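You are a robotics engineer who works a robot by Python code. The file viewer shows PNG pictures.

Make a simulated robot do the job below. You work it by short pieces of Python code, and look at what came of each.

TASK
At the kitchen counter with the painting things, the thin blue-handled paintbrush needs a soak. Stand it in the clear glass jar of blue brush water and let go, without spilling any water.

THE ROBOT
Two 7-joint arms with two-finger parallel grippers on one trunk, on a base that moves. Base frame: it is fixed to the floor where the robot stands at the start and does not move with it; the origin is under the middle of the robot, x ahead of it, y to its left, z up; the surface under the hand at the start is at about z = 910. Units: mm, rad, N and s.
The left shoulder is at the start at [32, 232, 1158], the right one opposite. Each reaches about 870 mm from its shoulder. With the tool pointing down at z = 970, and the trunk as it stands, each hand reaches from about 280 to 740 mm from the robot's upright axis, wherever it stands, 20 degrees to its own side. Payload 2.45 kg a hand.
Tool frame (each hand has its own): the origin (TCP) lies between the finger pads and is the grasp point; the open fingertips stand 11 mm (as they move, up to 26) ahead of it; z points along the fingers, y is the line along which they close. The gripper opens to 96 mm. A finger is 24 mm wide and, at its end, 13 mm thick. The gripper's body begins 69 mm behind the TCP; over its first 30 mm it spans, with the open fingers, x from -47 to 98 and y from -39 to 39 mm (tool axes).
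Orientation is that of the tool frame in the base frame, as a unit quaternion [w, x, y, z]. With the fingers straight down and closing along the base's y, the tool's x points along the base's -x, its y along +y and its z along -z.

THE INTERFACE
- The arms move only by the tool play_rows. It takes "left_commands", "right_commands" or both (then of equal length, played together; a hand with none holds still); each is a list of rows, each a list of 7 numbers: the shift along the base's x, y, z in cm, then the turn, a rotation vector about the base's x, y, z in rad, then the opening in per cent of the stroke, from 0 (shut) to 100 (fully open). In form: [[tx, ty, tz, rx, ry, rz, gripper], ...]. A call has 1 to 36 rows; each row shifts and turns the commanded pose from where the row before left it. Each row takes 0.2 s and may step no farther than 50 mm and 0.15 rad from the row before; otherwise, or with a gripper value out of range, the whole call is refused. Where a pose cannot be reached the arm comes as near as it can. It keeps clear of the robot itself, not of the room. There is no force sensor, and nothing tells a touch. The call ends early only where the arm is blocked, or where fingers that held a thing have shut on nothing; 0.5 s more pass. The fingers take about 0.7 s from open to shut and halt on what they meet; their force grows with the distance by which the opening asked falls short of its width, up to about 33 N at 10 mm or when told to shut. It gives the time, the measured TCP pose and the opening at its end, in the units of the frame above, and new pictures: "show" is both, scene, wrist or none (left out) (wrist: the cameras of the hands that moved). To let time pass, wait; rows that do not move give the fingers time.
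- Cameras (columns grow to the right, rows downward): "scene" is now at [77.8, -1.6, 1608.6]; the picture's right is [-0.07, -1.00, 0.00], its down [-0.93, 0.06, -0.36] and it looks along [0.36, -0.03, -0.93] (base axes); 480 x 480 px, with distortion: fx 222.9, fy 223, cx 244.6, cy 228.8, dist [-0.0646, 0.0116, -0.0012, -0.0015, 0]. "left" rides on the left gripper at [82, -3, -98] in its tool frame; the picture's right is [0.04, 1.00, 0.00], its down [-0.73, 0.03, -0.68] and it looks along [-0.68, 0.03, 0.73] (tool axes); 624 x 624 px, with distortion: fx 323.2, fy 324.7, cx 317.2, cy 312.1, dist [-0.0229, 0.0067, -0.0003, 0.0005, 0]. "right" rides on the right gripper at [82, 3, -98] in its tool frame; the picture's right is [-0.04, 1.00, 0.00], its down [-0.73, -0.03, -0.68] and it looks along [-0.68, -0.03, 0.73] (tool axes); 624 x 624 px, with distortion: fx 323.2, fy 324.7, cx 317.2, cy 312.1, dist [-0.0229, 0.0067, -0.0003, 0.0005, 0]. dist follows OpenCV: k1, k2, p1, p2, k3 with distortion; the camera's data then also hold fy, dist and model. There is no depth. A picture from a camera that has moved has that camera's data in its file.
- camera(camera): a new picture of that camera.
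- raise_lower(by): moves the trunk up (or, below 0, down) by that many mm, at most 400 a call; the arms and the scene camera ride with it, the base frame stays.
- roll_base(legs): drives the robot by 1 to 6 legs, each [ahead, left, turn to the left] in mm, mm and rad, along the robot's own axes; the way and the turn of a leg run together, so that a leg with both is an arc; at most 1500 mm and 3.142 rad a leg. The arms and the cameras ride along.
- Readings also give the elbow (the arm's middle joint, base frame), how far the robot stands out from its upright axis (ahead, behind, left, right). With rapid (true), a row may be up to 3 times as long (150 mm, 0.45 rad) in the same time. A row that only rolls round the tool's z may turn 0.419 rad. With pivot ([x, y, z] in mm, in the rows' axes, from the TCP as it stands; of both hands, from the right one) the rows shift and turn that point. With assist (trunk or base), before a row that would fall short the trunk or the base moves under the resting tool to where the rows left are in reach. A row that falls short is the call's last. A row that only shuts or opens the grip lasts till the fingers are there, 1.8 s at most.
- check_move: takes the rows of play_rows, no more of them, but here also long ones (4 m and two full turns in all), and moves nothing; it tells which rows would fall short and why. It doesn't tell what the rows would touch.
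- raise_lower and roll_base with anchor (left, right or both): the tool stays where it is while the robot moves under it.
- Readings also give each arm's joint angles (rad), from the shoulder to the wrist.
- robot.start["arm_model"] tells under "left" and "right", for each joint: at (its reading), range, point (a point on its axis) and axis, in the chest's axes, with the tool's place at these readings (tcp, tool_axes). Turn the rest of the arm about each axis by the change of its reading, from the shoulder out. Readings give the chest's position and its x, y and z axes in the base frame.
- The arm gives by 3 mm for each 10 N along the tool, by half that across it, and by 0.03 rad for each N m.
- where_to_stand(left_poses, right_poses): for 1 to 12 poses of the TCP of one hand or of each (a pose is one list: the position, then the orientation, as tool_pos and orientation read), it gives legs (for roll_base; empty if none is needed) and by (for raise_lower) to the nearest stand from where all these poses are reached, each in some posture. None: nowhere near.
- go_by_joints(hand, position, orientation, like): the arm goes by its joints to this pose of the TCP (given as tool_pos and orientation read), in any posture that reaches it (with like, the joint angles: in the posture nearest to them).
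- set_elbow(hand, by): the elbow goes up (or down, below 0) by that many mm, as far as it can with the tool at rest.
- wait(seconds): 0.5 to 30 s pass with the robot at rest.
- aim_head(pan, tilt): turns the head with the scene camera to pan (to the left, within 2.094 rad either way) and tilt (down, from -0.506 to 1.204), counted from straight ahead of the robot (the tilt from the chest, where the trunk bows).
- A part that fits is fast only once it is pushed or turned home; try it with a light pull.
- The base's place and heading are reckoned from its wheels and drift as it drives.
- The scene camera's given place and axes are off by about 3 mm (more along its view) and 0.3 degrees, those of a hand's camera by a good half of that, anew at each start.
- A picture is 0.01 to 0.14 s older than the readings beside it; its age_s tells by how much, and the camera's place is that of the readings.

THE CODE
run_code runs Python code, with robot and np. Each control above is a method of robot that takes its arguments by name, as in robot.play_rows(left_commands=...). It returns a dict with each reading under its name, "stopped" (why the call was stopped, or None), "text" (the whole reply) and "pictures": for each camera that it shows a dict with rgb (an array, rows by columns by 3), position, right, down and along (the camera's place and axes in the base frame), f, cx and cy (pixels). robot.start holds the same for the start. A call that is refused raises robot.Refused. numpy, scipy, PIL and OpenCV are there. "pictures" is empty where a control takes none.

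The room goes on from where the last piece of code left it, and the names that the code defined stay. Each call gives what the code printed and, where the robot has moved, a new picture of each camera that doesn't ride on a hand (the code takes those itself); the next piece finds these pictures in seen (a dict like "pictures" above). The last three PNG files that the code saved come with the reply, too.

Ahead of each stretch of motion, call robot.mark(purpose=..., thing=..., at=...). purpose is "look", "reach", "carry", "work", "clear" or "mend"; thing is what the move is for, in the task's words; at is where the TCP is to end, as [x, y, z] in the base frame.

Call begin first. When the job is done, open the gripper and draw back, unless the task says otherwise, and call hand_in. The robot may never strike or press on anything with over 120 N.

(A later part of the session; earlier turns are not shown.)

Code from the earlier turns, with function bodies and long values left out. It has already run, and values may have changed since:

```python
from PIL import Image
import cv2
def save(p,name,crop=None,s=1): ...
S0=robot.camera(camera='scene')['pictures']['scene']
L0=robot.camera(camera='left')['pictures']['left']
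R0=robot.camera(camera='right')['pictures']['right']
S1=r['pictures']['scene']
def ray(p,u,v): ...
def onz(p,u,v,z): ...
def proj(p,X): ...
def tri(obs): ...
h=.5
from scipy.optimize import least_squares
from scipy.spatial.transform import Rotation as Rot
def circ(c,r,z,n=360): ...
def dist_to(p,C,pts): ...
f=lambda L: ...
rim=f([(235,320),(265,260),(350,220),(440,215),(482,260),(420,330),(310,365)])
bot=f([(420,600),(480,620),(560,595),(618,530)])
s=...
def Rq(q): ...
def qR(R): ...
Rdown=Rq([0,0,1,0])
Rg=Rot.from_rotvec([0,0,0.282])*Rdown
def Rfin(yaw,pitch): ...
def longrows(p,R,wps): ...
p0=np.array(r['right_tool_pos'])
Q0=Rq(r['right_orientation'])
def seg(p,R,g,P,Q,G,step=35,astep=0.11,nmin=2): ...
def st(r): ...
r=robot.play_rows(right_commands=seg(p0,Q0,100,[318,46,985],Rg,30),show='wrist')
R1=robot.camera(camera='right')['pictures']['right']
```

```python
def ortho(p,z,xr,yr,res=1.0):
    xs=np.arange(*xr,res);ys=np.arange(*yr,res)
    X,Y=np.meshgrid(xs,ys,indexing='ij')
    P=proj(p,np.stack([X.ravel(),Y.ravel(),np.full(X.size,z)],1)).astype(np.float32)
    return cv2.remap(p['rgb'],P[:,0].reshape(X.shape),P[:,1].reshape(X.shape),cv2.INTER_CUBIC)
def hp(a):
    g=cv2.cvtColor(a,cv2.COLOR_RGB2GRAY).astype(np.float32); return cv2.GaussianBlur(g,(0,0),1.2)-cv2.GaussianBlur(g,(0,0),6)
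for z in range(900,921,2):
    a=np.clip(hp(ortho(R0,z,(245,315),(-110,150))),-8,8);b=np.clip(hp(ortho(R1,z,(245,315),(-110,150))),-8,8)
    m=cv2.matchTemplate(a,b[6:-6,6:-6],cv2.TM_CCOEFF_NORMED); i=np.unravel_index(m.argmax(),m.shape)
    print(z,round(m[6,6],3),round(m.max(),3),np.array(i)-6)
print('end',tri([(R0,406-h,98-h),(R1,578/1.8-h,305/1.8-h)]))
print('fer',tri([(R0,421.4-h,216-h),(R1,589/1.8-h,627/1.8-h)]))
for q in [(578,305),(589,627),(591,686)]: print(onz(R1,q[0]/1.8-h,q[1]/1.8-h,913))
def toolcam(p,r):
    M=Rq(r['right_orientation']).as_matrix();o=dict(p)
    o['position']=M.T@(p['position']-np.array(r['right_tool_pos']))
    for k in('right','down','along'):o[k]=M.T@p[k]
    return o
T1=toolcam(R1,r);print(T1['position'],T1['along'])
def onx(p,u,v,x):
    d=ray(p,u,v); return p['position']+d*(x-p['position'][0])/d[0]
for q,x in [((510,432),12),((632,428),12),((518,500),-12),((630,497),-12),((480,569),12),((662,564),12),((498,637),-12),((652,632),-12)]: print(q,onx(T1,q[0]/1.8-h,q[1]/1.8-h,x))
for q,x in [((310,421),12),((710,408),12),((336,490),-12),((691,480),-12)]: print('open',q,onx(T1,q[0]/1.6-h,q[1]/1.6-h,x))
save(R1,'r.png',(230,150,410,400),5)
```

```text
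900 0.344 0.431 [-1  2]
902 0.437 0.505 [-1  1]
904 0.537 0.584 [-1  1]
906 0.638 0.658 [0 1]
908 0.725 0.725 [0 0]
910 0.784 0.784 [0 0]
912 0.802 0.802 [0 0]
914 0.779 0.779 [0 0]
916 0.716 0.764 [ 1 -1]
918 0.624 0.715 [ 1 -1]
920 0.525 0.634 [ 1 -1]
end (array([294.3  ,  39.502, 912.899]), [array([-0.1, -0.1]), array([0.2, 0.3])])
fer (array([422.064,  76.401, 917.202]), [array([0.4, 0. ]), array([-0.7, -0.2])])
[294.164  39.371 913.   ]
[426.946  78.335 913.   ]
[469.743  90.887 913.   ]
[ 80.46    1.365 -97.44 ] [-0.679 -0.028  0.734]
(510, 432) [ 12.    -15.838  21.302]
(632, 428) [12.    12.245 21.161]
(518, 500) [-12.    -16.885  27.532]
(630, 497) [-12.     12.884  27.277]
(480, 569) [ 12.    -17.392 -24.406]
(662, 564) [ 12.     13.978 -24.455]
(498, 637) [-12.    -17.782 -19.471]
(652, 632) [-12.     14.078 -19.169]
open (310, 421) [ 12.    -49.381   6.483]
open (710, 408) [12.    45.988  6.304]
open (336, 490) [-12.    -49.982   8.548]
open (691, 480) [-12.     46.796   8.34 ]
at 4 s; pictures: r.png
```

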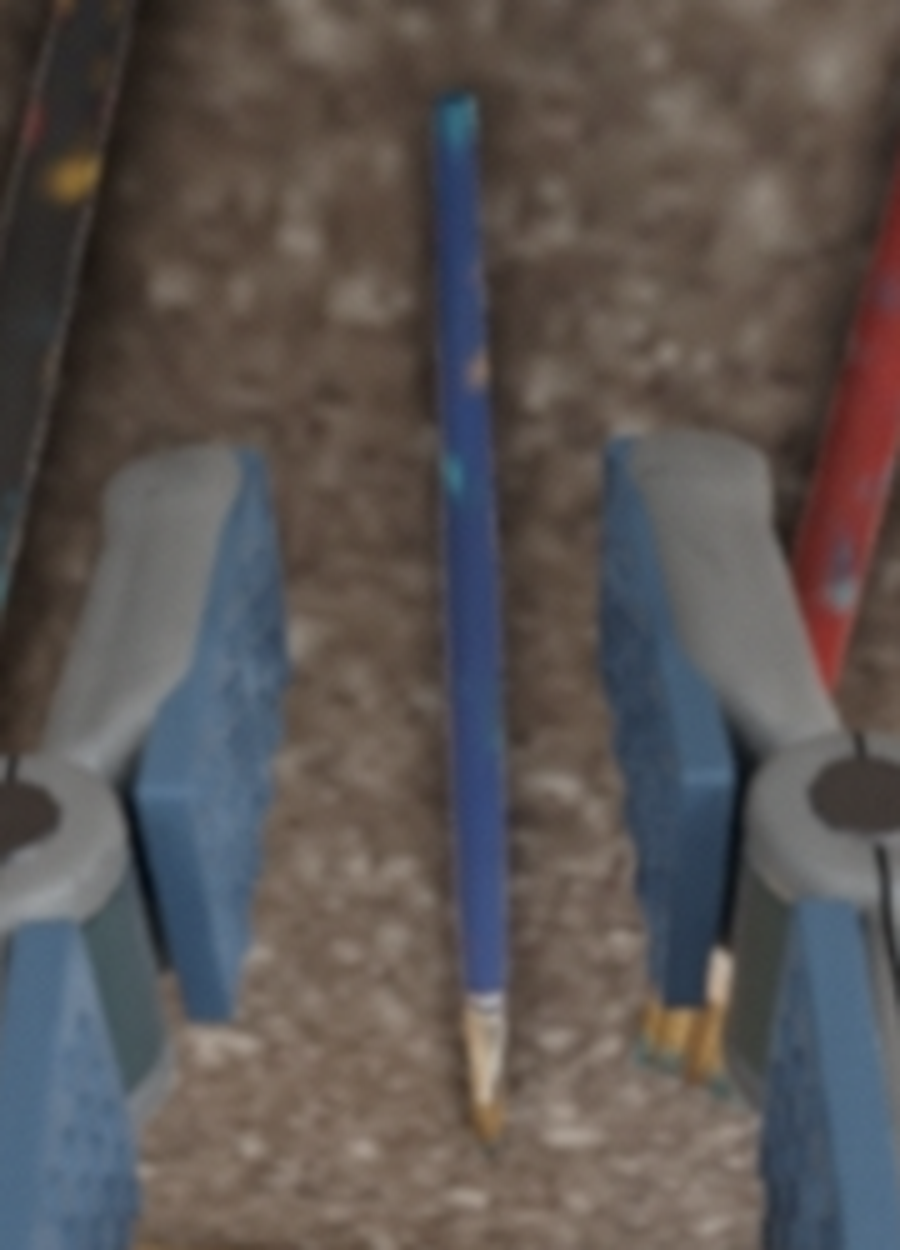

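```python
p=np.array(r['right_tool_pos'])
r=robot.play_rows(right_commands=seg(p,Rg,30,[318,48,937],Rg,22,step=15))
st(r)
R2=robot.camera(camera='right')['pictures']['right']
save(R2,'r.png',(170,130,470,430),3.5)
T2=toolcam(R2,r);print(T2['position'],T2['along'])
for z in range(906,917,1):
    a=np.clip(hp(ortho(R2,z,(245,300),(-30,100))),-8,8);b=np.clip(hp(ortho(R1,z,(245,300),(-30,100))),-8,8)
    m=cv2.matchTemplate(a,b[6:-6,6:-6],cv2.TM_CCOEFF_NORMED); i=np.unravel_index(m.argmax(),m.shape)
    print(z,round(m[6,6],3),round(m.max(),3),np.array(i)-6)
```

```text
stopped None
time 5.8
right_tool_pos [319.5, 49.3, 936.6]
right_orientation [-0.001, -0.14, 0.99, -0.001]
right_opening 21.6
right_joint angles [1.71, 0.178, -1.682, 2.039, -1.541, 1.447, -1.569]
right_elbow [375.6, -262.3, 1186.0]
left_tool_pos [513.7, 308.3, 1133.7]
robot x, y, heading [-1.2, 0.1, 0.005]
stands out [568.0, 276.0, 552.0, 326.0]
[ 81.465   2.877 -99.221] [-0.677 -0.027  0.736]
906 0.724 0.857 [-1  1]
907 0.723 0.866 [-1  1]
908 0.722 0.876 [-1  1]
909 0.722 0.886 [-1  1]
910 0.719 0.895 [-1  1]
911 0.719 0.907 [-1  1]
912 0.716 0.914 [-1  1]
913 0.714 0.92 [-1  1]
914 0.711 0.927 [-1  1]
915 0.705 0.929 [-1  1]
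916 0.7 0.929 [-1  1]
at 6 s; pictures: scene, r.png
```

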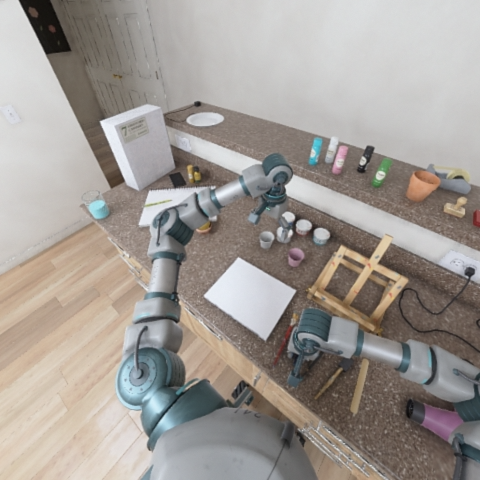

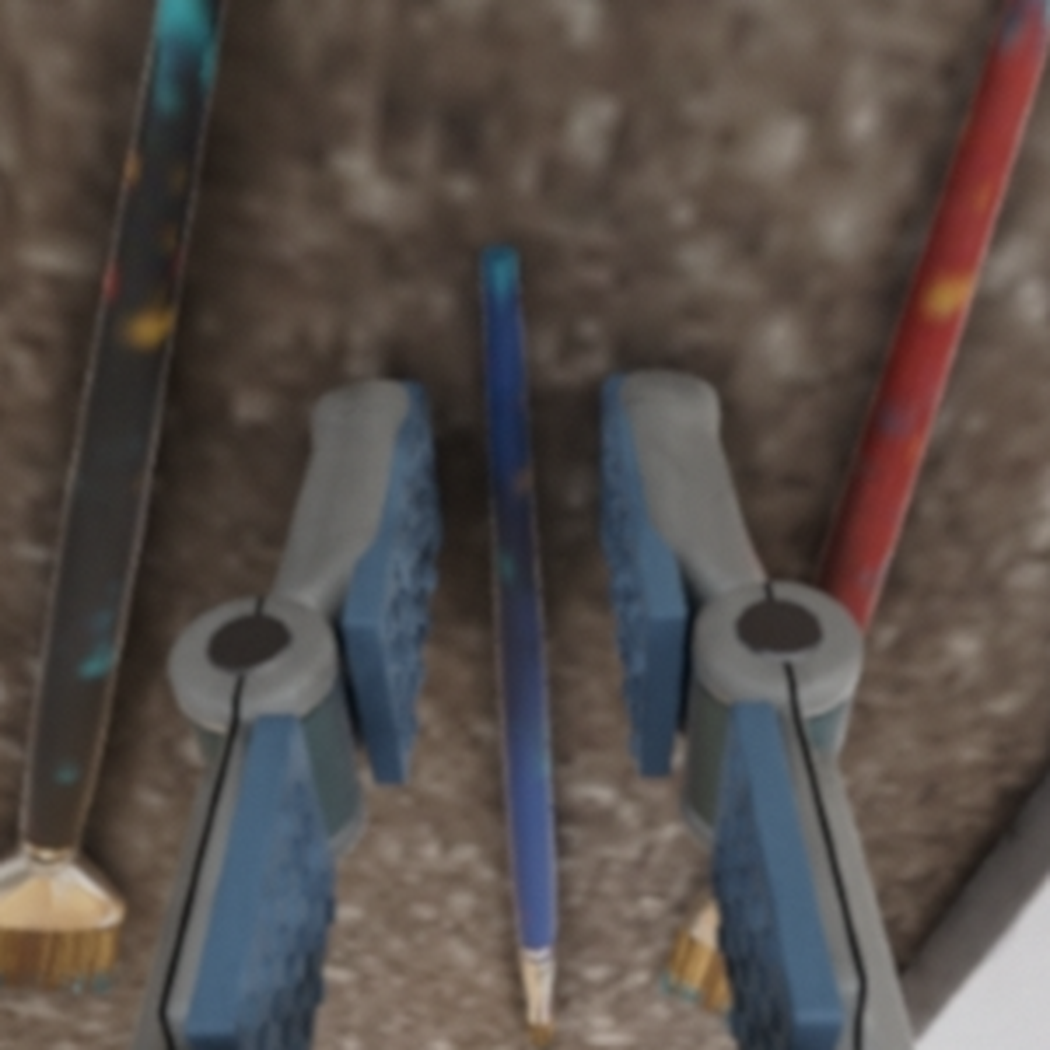

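```python
c=robot.camera(camera='right'); print(c['text']); R2=c['pictures']['right']
print(R2['position'],R1['position'])
print('end',tri([(R2,170+500/3.5-h,130+247/3.5-h),(R1,578/1.8-h,305/1.8-h),(R0,406-h,98-h)]))
print('spot',tri([(R2,170+519/3.5-h,130+482/3.5-h),(R1,230+477/5-h,150+370/5-h)]))
print('fer',tri([(R2,170+538/3.5-h,130+948/3.5-h),(R1,589/1.8-h,627/1.8-h),(R0,421.4-h,216-h)]))
if 'right_tool_pos' in c:
    T2=toolcam(R2,c);print(T2['position'])
    for q,x in [((422,384),12),((607,378),12),((440,520),-12),((603,515),-12)]: print(q,onx(T2,170+q[0]/3.5-h,130+q[1]/3.5-h,x))
```

```text
taken
[ 240.6   29.7 1036. ] [ 237.4   23.5 1082.4]
end (array([295.171,  40.37 , 908.588]), [array([-1.1,  0.8]), array([ 1.3, -0.6]), array([-0.2,  0.1])])
spot (array([322.326,  49.455, 914.133]), [array([-0.8, -0.1]), array([0.6, 0.2])])
fer (array([422.008,  76.965, 917.315]), [array([-1.7, -0.5]), array([ 0.1, -0.1]), array([0.9, 0. ])])
at 6 s; pictures: none, as the robot has not moved
```

```python
r=robot.play_rows(right_commands=[[0,-0.04,-0.1,0,0,0,15],[0,0,0,0,0,0,0],[0,0,0,0,0,0,0]])
st(r)
R3=robot.camera(camera='right')['pictures']['right']
save(R3,'r.png',(170,130,470,430),3.5)
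if r['right_opening']>1.2:
    robot.mark(purpose='carry',thing='thin blue-handled paintbrush',at=[319,49,1066])
    r=robot.play_rows(right_commands=seg([0,0,0],Rg,0,[0,0,130],Rg,0,step=30))
    st(r); r4=r
    R4=robot.camera(camera='right')['pictures']['right']
    save(R4,'r2.png',None,1.8)
```

```text
stopped None
time 6.7
right_tool_pos [319.9, 46.8, 936.0]
right_orientation [0.003, -0.14, 0.99, 0.001]
right_opening 4.7
right_joint angles [1.71, 0.183, -1.686, 2.047, -1.552, 1.443, -1.564]
right_elbow [372.0, -263.0, 1183.8]
left_tool_pos [513.7, 308.1, 1133.7]
robot x, y, heading [-1.2, 0.1, 0.005]
stands out [568.0, 276.0, 551.0, 328.0]
stopped None
time 8.3
right_tool_pos [319.9, 47.2, 1066.6]
right_orientation [0.002, -0.139, 0.99, 0.002]
right_opening 4.7
right_joint angles [1.908, 0.199, -1.464, 1.988, -1.262, 1.6, -1.614]
right_elbow [358.9, -268.7, 1259.1]
left_tool_pos [513.6, 308.4, 1133.8]
robot x, y, heading [-1.2, 0.1, 0.005]
stands out [568.0, 276.0, 551.0, 330.0]
at 8 s; pictures: scene, r.png, r2.png
```

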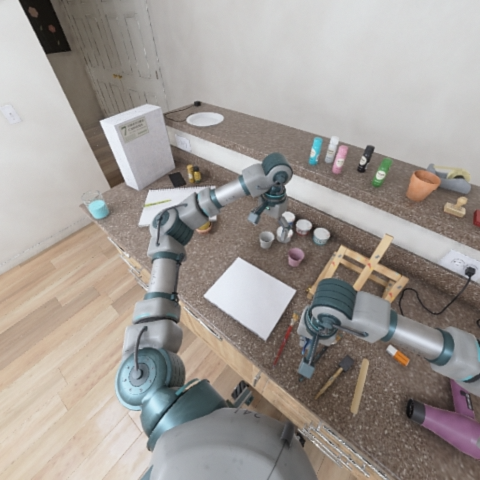

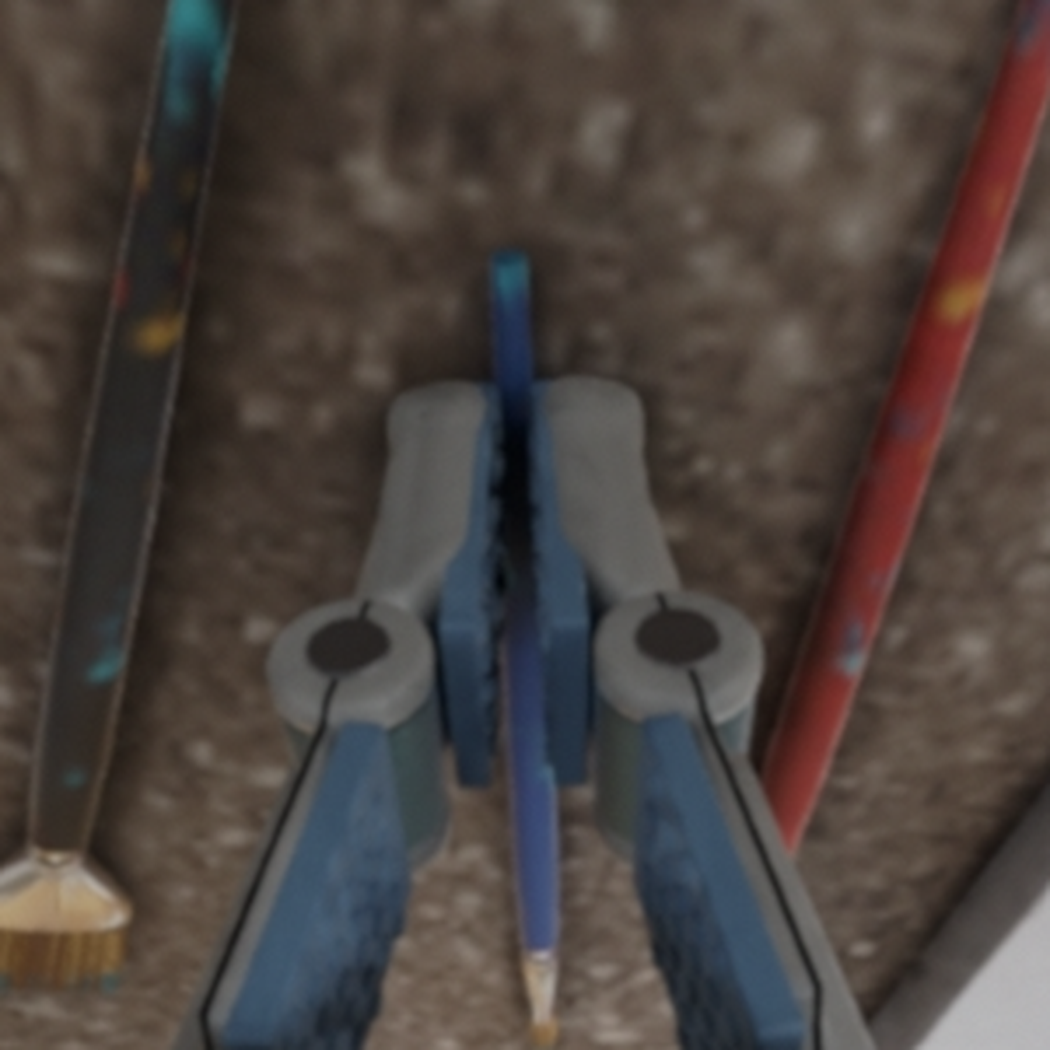

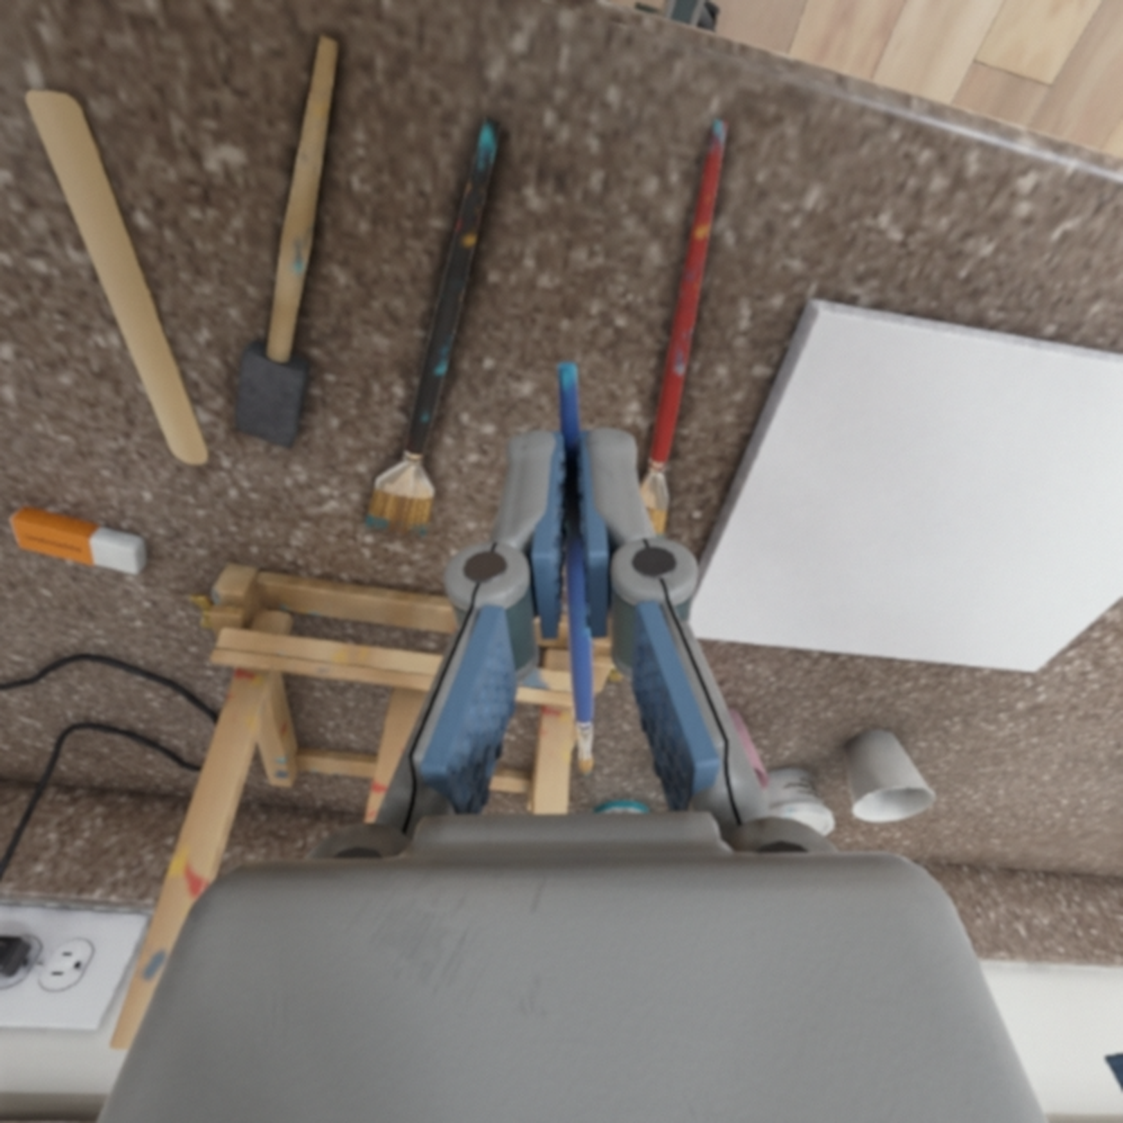

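```python
print('box',[onz(S1,q[0]/2.5,q[1]/2.5,910) for q in [(347,476),(315,460),(438,420)]])
print('easel',tri([(S0,590/3,372/3),(R0,725/1.6,700/1.6)]))
print('easel ledge',tri([(R4,215/1.8,662/1.8),(R1,134/1.8,822/1.8),(R0,466/1.6,497/1.6)]))
T4=toolcam(R4,r4); print(T4['position'])
tipT=np.array([-155,0,21.])
p=np.array(r4['right_tool_pos']);Q=Rq(r4['right_orientation'])
Rp=Rfin(1.15,0.2)
rows=seg(p,Q,0,[370,-10,1235],Rp,0,astep=0.13)
print(len(rows),robot.check_move(right_commands=rows)['text'])
pp=p.copy();QQ=Q
for w in rows:
    pp=pp+np.array(w[:3])*10;QQ=Rot.from_rotvec(w[3:6])*QQ; print(pp.round(),(pp+QQ.apply(tipT)).round())
print(robot.check_move(right_commands=longrows(p,Q,[([370,-10,1235],Rp,0),([500,50,1215],Rp,0),([510,70,1060],Rfin(1.15,0.4),0),([470,-20,1130],Rfin(1.15,0.4),0)]))['text'])
```

```text
box [array([ 470.156, 1142.824,  910.   ]), array([ 456.016, 1257.56 ,  910.   ]), array([ 745.071, 1174.211,  910.   ])]
easel (array([ 602.821,   99.849, 1119.417]), [array([ 0.4, -0.3]), array([ 0.9, -0.6])])
easel ledge (array([519.22 , -95.047, 981.359]), [array([-0.2, -1.1]), array([1.4, 1.5]), array([-0.6,  0. ])])
[ 80.405   2.066 -98.558]
25 every row is in reach
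[ 321.   46. 1070.] [ 471.   84. 1047.]
[ 322.   45. 1074.] [ 473.   77. 1049.]
[ 323.   43. 1079.] [ 475.   68. 1050.]
[ 325.   41. 1084.] [ 477.   58. 1051.]
[ 327.   39. 1091.] [ 478.   48. 1051.]
[ 329.   37. 1097.] [ 479.   36. 1052.]
[ 331.   34. 1105.] [ 478.   25. 1052.]
[ 334.   32. 1113.] [ 476.   13. 1051.]
[ 336.   29. 1121.] [ 473.    2. 1051.]
[ 338.   26. 1129.] [ 469.   -9. 1050.]
[ 341.   23. 1138.] [ 463.  -18. 1049.]
[ 344.   20. 1146.] [ 456.  -26. 1048.]
[ 346.   17. 1155.] [ 448.  -33. 1048.]
[ 349.   14. 1164.] [ 440.  -38. 1048.]
[ 351.   11. 1172.] [ 431.  -41. 1048.]
[ 354.    8. 1181.] [ 422.  -42. 1049.]
[ 356.    6. 1189.] [ 413.  -42. 1051.]
[ 359.    3. 1197.] [ 404.  -41. 1054.]
[ 361.    0. 1204.] [ 396.  -39. 1057.]
[ 363.   -2. 1211.] [ 389.  -36. 1061.]
[ 365.   -4. 1217.] [ 382.  -33. 1064.]
[ 366.   -6. 1223.] [ 377.  -29. 1069.]
[ 368.   -8. 1228.] [ 372.  -25. 1072.]
[ 369.   -9. 1232.] [ 368.  -22. 1076.]
[ 370.  -10. 1235.] [ 366.  -19. 1079.]
every row is in reach
at 8 s; pictures: scene
```

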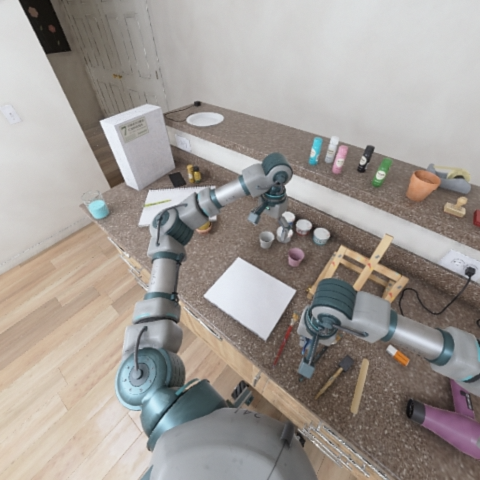

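```python
robot.mark(purpose='carry',thing='thin blue-handled paintbrush',at=[370,-10,1235])
r=robot.play_rows(right_commands=rows); st(r)
R5=robot.camera(camera='right')['pictures']['right']
save(R5,'r.png',None,1.6)
```

```text
stopped None
time 14.3
right_tool_pos [368.5, -8.8, 1234.8]
right_orientation [-0.345, 0.647, 0.42, 0.535]
right_opening 4.2
right_joint angles [1.833, 0.991, -1.312, 2.463, -1.962, 0.52, 0.799]
right_elbow [239.1, -505.7, 1208.0]
left_tool_pos [513.7, 307.6, 1133.8]
robot x, y, heading [-1.2, 0.1, 0.005]
stands out [568.0, 276.0, 550.0, 573.0]
at 14 s; pictures: scene, r.png
```

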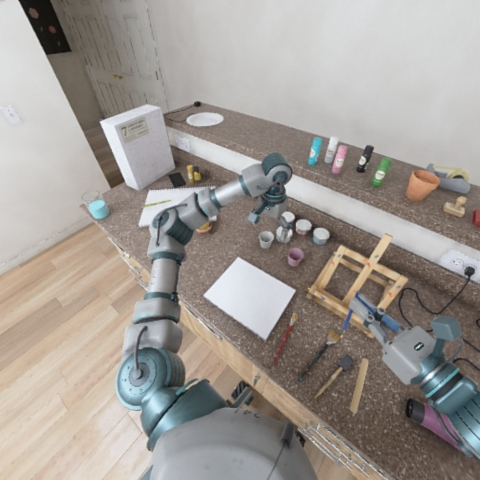

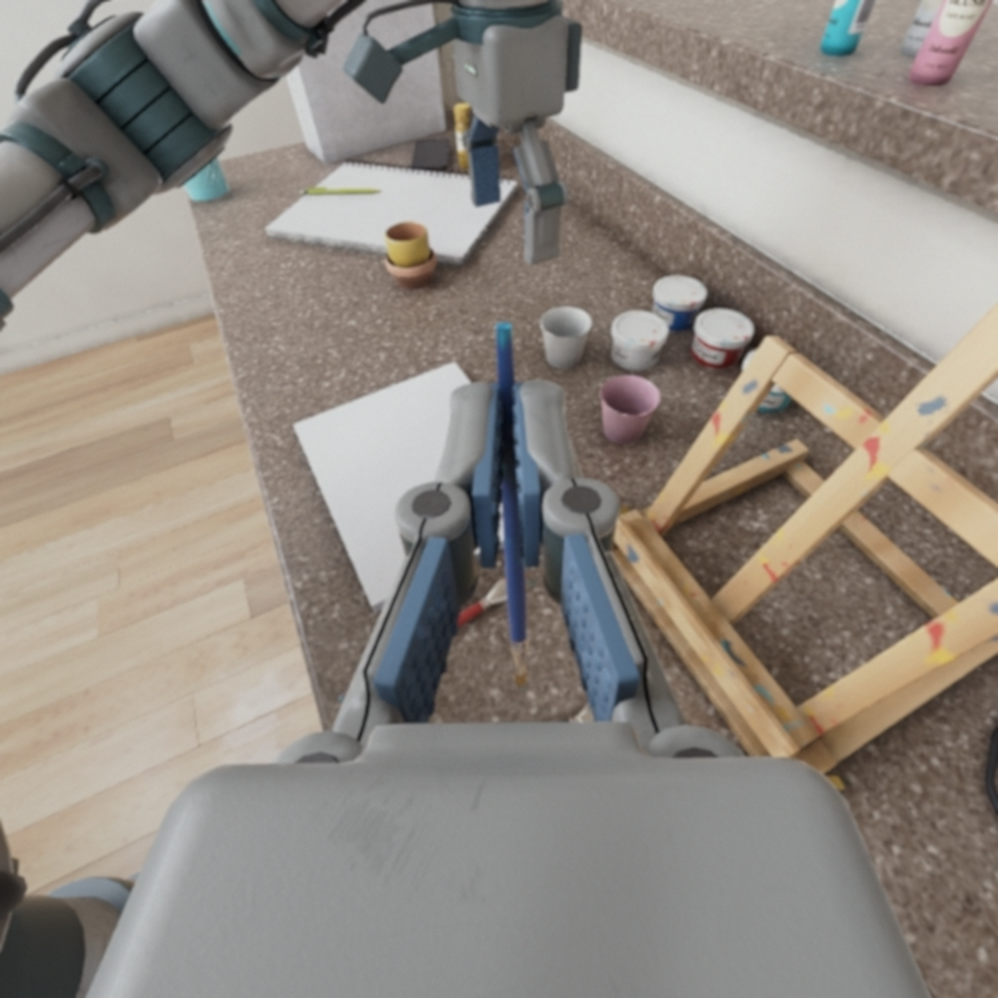

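```python
robot.mark(purpose='carry',thing='thin blue-handled paintbrush',at=[112,1056,1235])
r=robot.roll_base(legs=[[-255,1066,0]]); st(r); r6=r
S6=robot.camera(camera='scene')['pictures']['scene']
R6=robot.camera(camera='right')['pictures']['right']
L6=robot.camera(camera='left')['pictures']['left']
save(R6,'r.png',None,1.6);save(L6,'l.png',None,1.6);save(S6,'s.png',(200,200,440,440),4)
```

```text
stopped None
time 19.7
right_tool_pos [94.8, 1047.8, 1233.1]
right_orientation [-0.349, 0.645, 0.429, 0.528]
right_opening 0.2
right_joint angles [1.838, 1.0, -1.316, 2.459, -1.936, 0.517, 0.777]
right_elbow [-29.8, 546.3, 1213.0]
left_tool_pos [233.5, 1367.3, 1134.3]
robot x, y, heading [-273.9, 1046.8, 0.022]
stands out [567.0, 289.0, 553.0, 570.0]
at 20 s; pictures: scene, r.png, l.png, s.png
```

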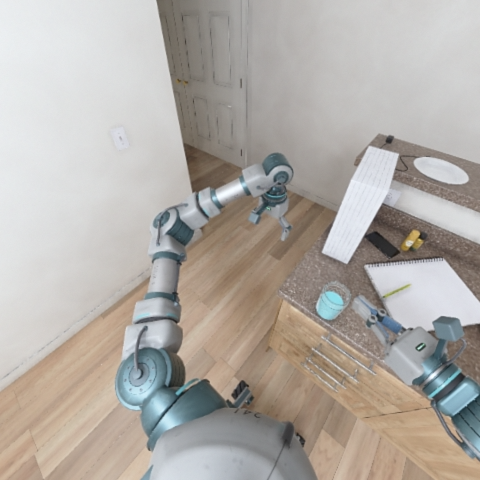

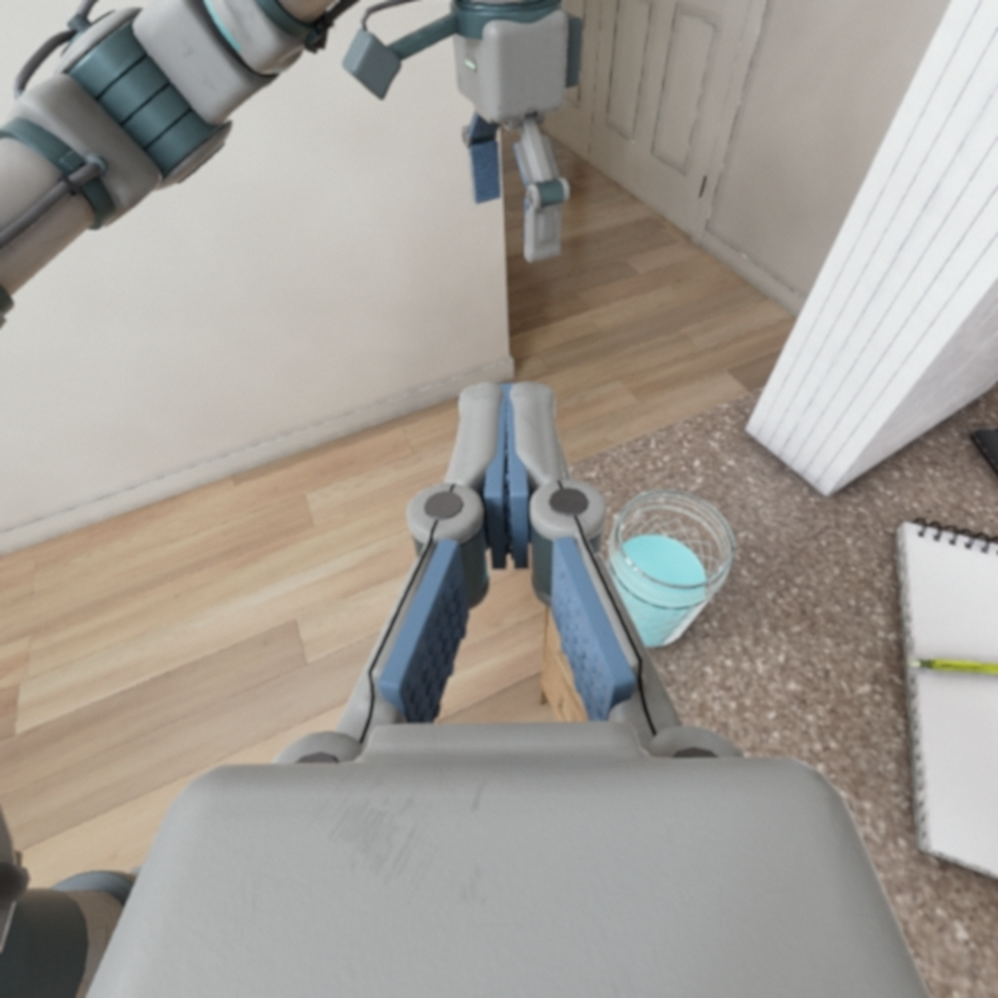

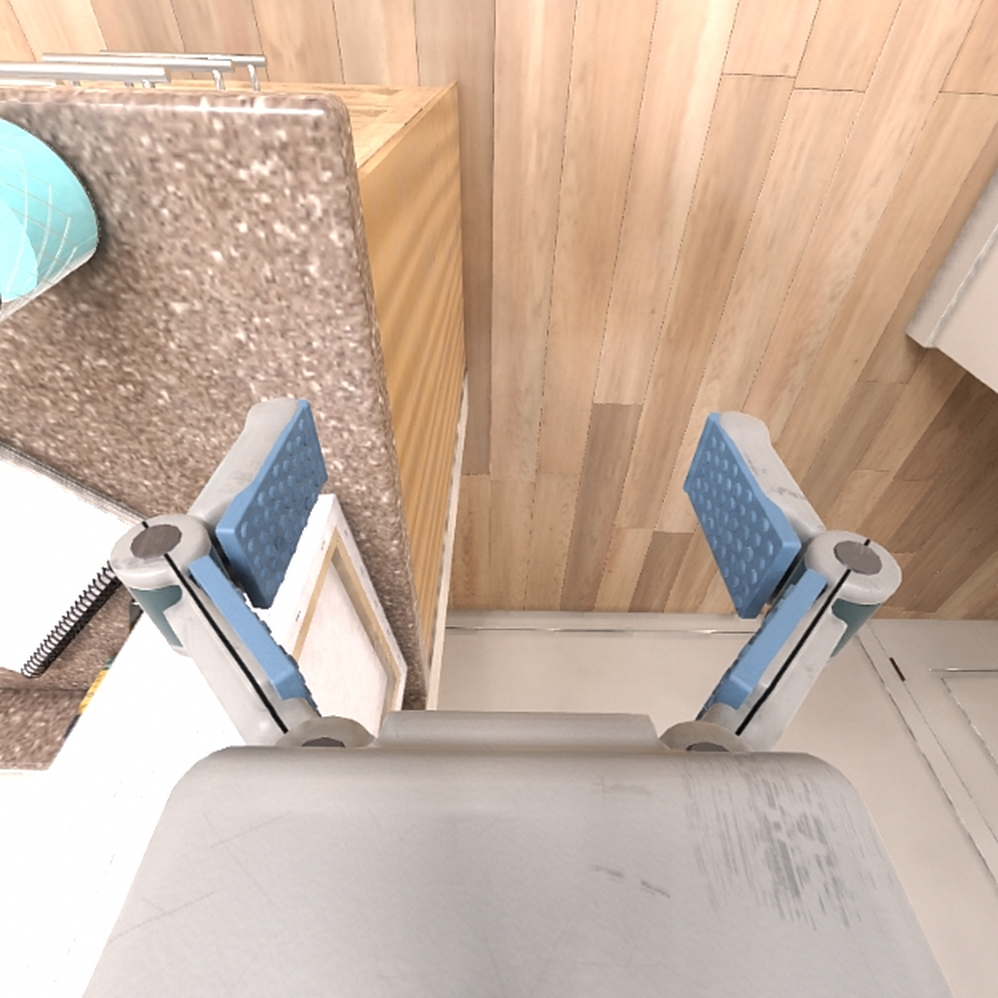

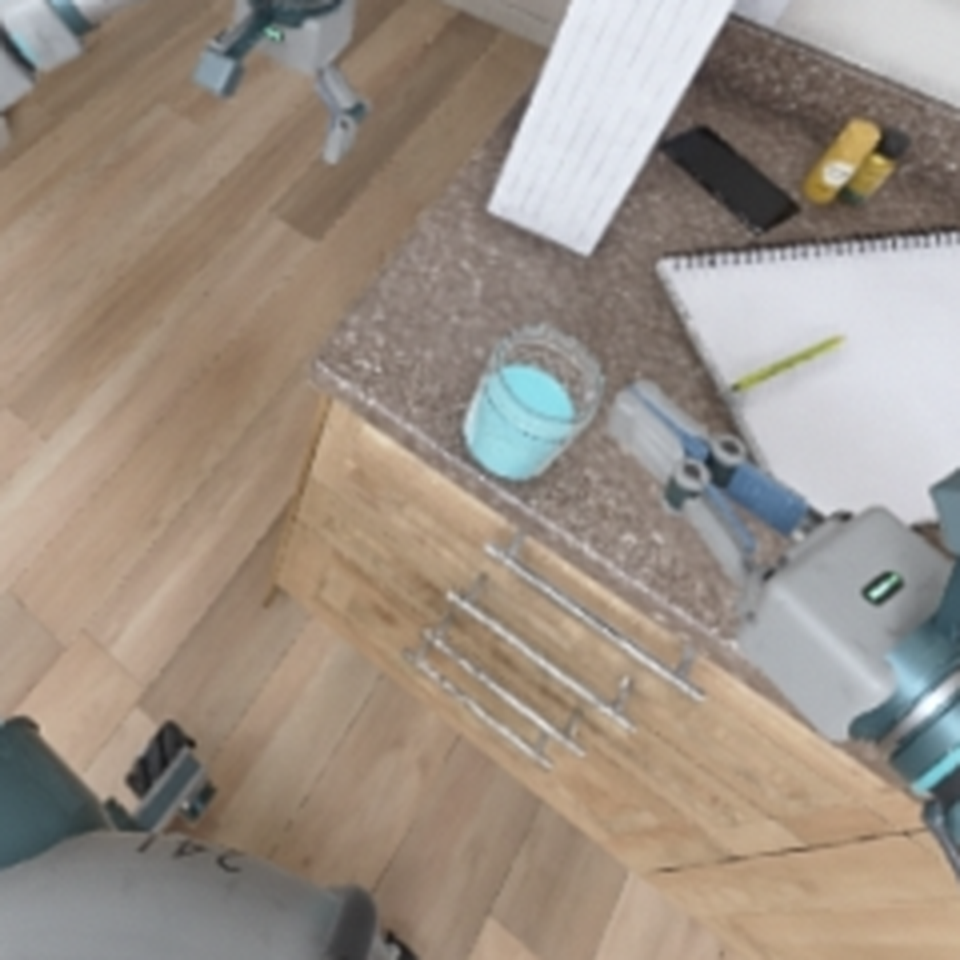

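```python
print(r6['text'])
robot.mark(purpose='mend',thing='thin blue-handled paintbrush',at=r6['right_tool_pos'])
r=robot.aim_head(pan=-1.05,tilt=0.95); st(r)
S7=robot.camera(camera='scene')['pictures']['scene']
save(S7,'s.png',None,2.6)
```

```text
time: 19.7
left_tool_pos: [233.5, 1367.3, 1134.3]
left_orientation: [-0.001, -0.01, 1.0, -0.001]
left_opening: 95.9
left_joint angles: [1.78, 0.85, -1.244, 1.536, -1.478, 2.014, -2.417]
left_elbow: [-9.0, 1526.3, 1203.7]
right_tool_pos: [94.8, 1047.8, 1233.1]
right_orientation: [-0.349, 0.645, 0.429, 0.528]
right_opening: 0.2
right_joint angles: [1.838, 1.0, -1.316, 2.459, -1.936, 0.517, 0.777]
right_elbow: [-29.8, 546.3, 1213.0]
trunk travel left (down, up): [-326.0, 241.0]
robot x, y, heading: [-273.9, 1046.8, 0.022]
stands out: [567.0, 289.0, 553.0, 570.0]
chest position: [-259.3, 1053.3, 1158.7]
chest axes: [[0.9981, 0.019, -0.0594], [-0.0193, 0.9998, -0.0046], [0.0593, 0.0058, 0.9982]]
head pan, tilt: [0.698, 0.799]
stopped None
time 21.9
right_tool_pos [95.2, 1044.3, 1234.8]
right_orientation [-0.349, 0.644, 0.428, 0.529]
right_opening 0.2
right_joint angles [1.84, 0.991, -1.314, 2.457, -1.943, 0.524, 0.785]
right_elbow [-27.0, 549.0, 1209.2]
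left_tool_pos [233.2, 1365.6, 1134.9]
robot x, y, heading [-277.1, 1047.9, 0.019]
stands out [568.0, 286.0, 550.0, 573.0]
at 22 s; pictures: scene, s.png
```

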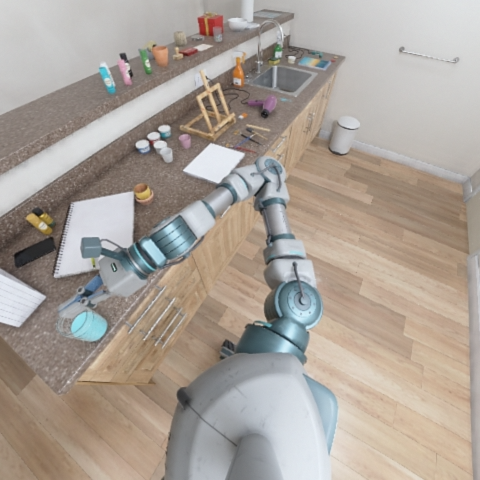

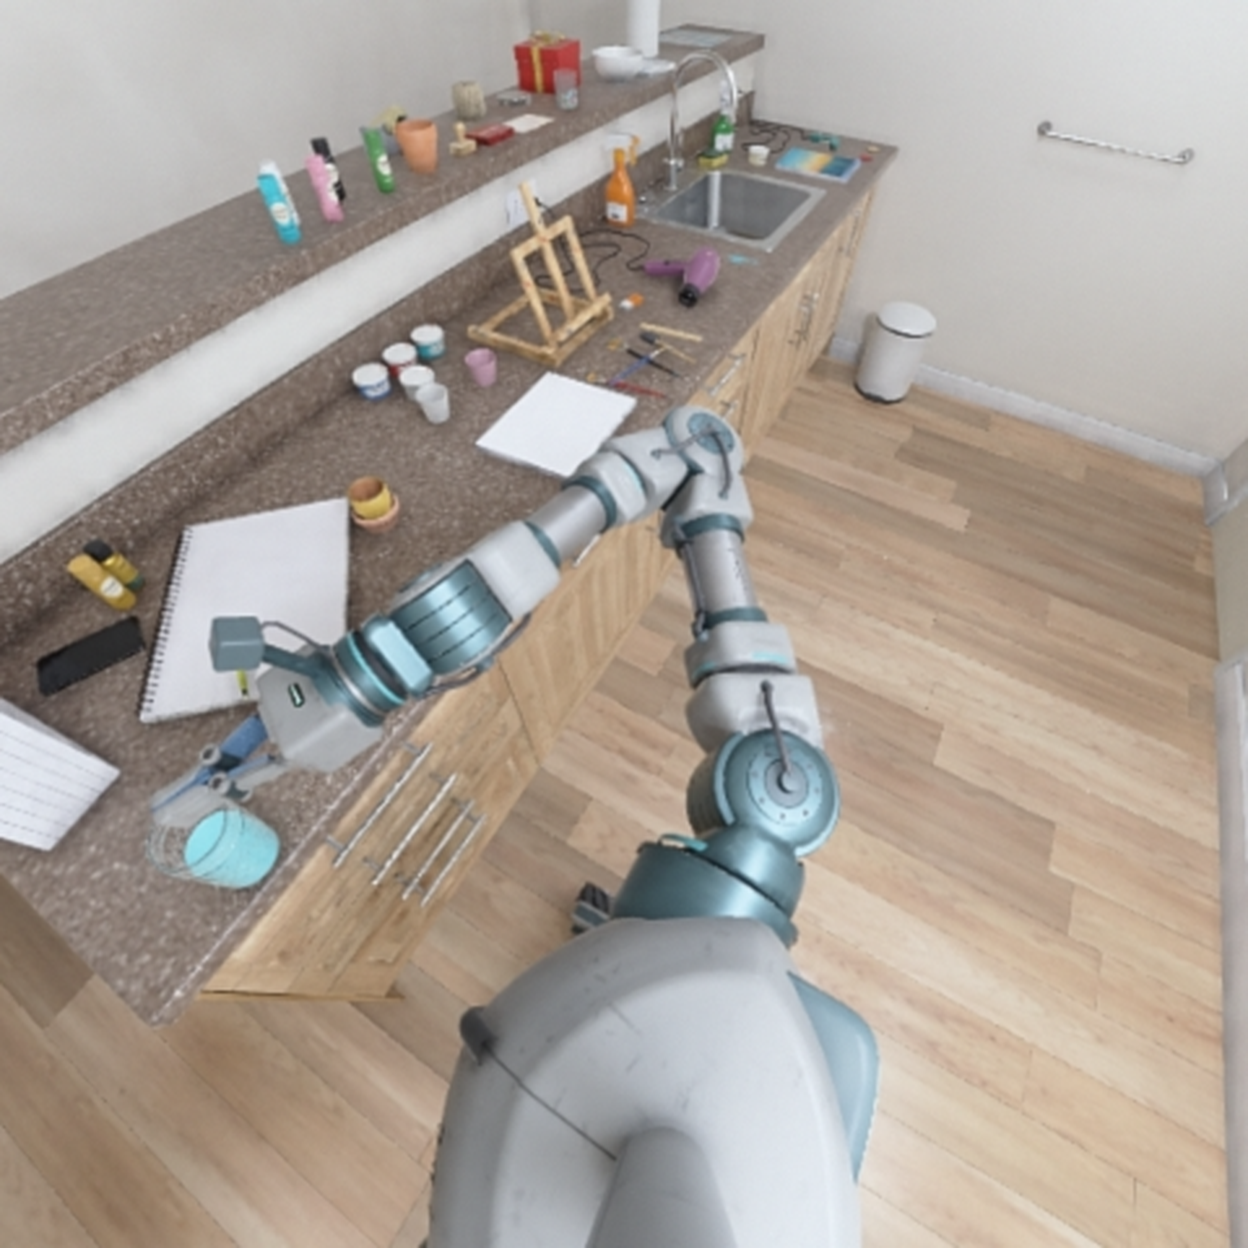

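```python
save(S7,'s.png',(210,110,285,165),14)
ims=[Image.fromarray(p['rgb']).crop((285,190,350,445)).resize((325,1275),Image.LANCZOS) for p in (R3,R4,R5,R6)]
W=Image.new('RGB',(1300,1275))
for i,m in enumerate(ims): W.paste(m,(325*i,0))
W.save('cmp.png')
print(onz(S7,608/2.6,386/2.6,920),onz(S7,662/2.6,348/2.6,920))
print('black',onz(S7,612/2.6,345/2.6,915),onz(S7,680/2.6,376/2.6,915))
```

```text
[357.563 134.704 920.   ] [332.177 -44.28  920.   ]
black [436.22   -4.518 915.   ] [252.338  20.874 915.   ]
at 22 s; pictures: s.png, cmp.png
```

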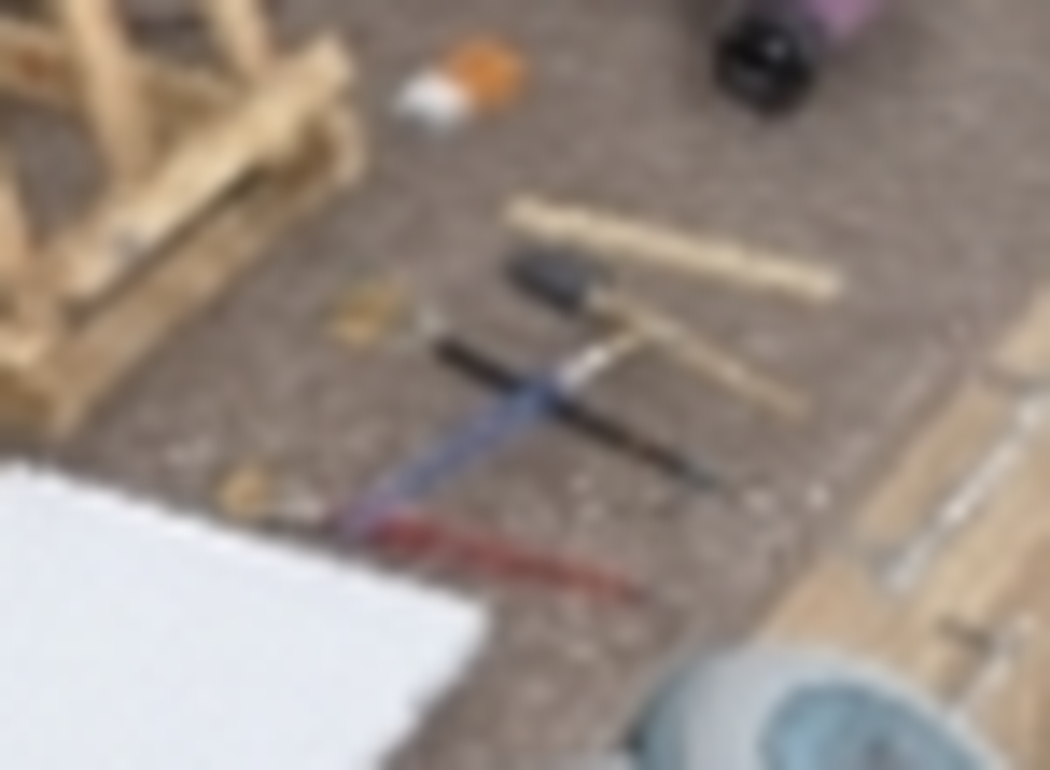

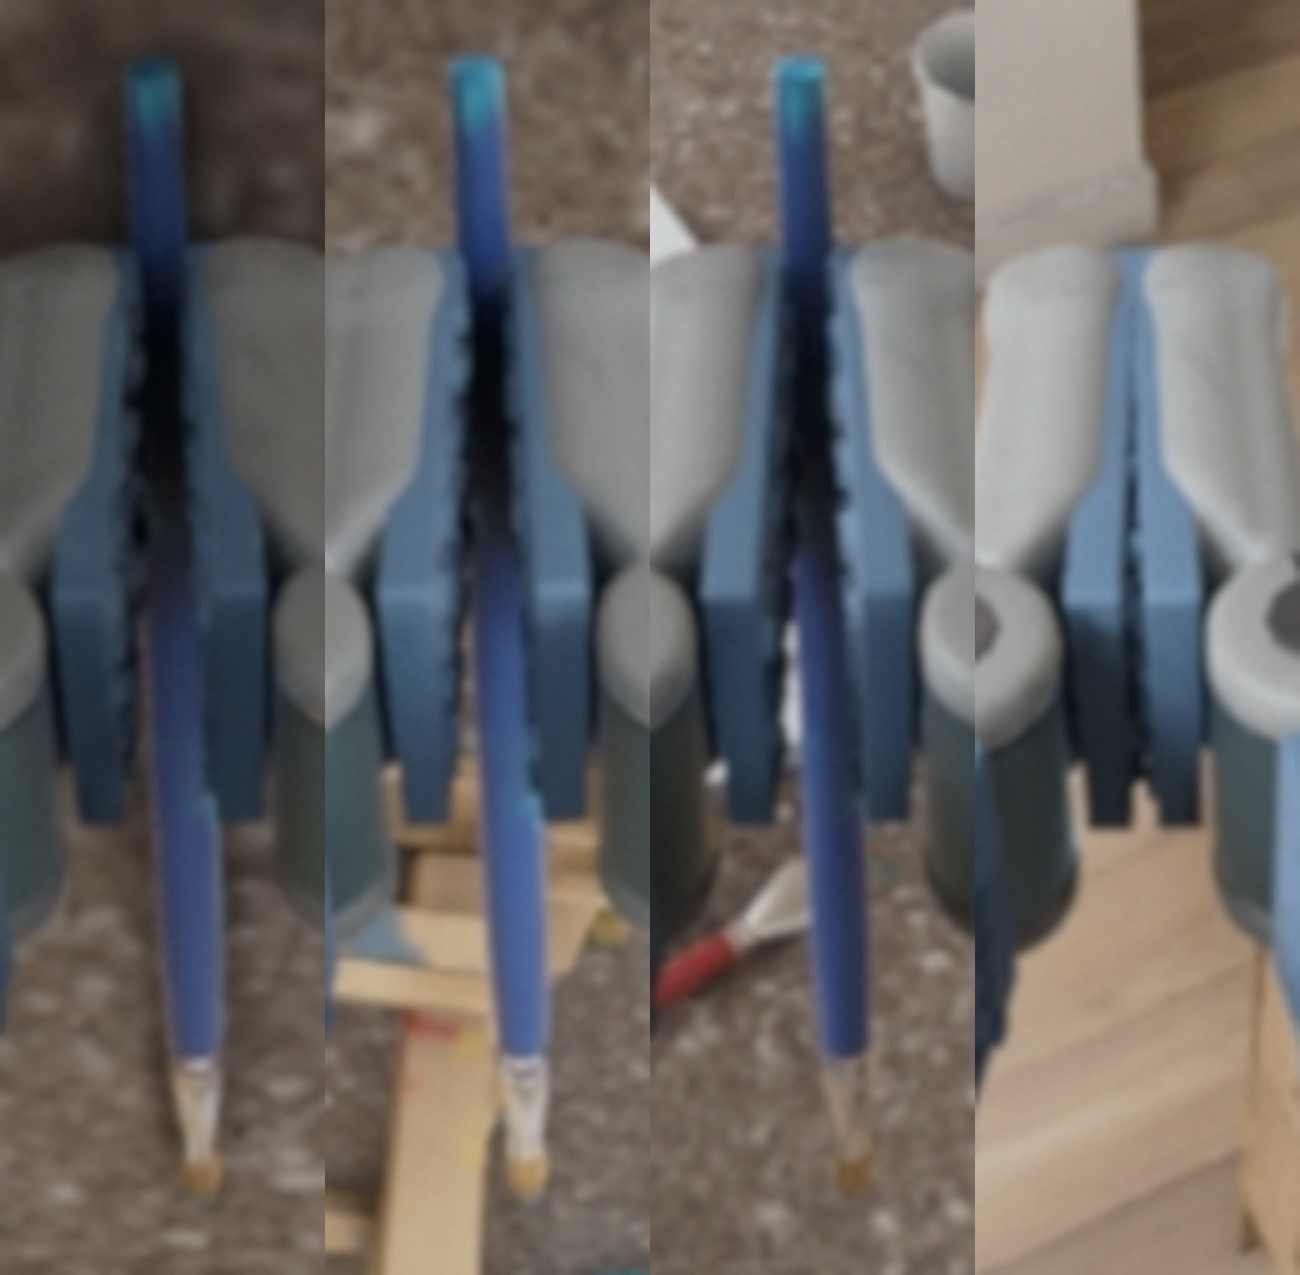

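```python
print('wheel',onz(S6,200+172/4,200+725/4,50)-[-274,1047,0],onz(S7,588/2.6,888/2.6,50)-[-277,1048,0])
print('base corner',onz(S7,868/2.6,1030/2.6,300)-[-277,1048,0],onz(S7,790/2.6,972/2.6,300)-[-277,1048,0])
print('cabinet foot',onz(S7,395/2.6,990/2.6,100),onz(S7,545/2.6,762/2.6,100),onz(S7,655/2.6,595/2.6,100))
print('wall behind',onz(S7,1210/2.6,530/2.6,0),onz(S7,1225/2.6,1200/2.6,0))
Rg2=Rot.from_rotvec([0,0,-1.71])*Rdown
w=robot.where_to_stand(right_poses=[[352,95,938]+[float(a) for a in qR(Rg2)],[242,1095,1220]+[float(a) for a in qR(Rfin(1.45,0.2))],[242,1110,1060]+[float(a) for a in qR(Rfin(1.45,0.3))]])
print(w['text'])
save(R6,'r.png',(360,290,480,420),9)
save(S6,'s.png',(308,272,360,328),18)
```

```text
wheel [258.814 225.522  50.   ] [ 276.709 -201.16    50.   ]
base corner [-351.622 -236.357  300.   ] [-183.674 -251.946  300.   ]
cabinet foot [ 242.194 1254.815  100.   ] [265.256 649.73  100.   ] [286.94   17.032 100.   ]
wall behind [-1444.25  -1479.808     0.   ] [-1483.798   686.473     0.   ]
legs: [[225.0, -300.0, 0.0]]
by: 0.0
at 22 s; pictures: scene, r.png, s.png
```

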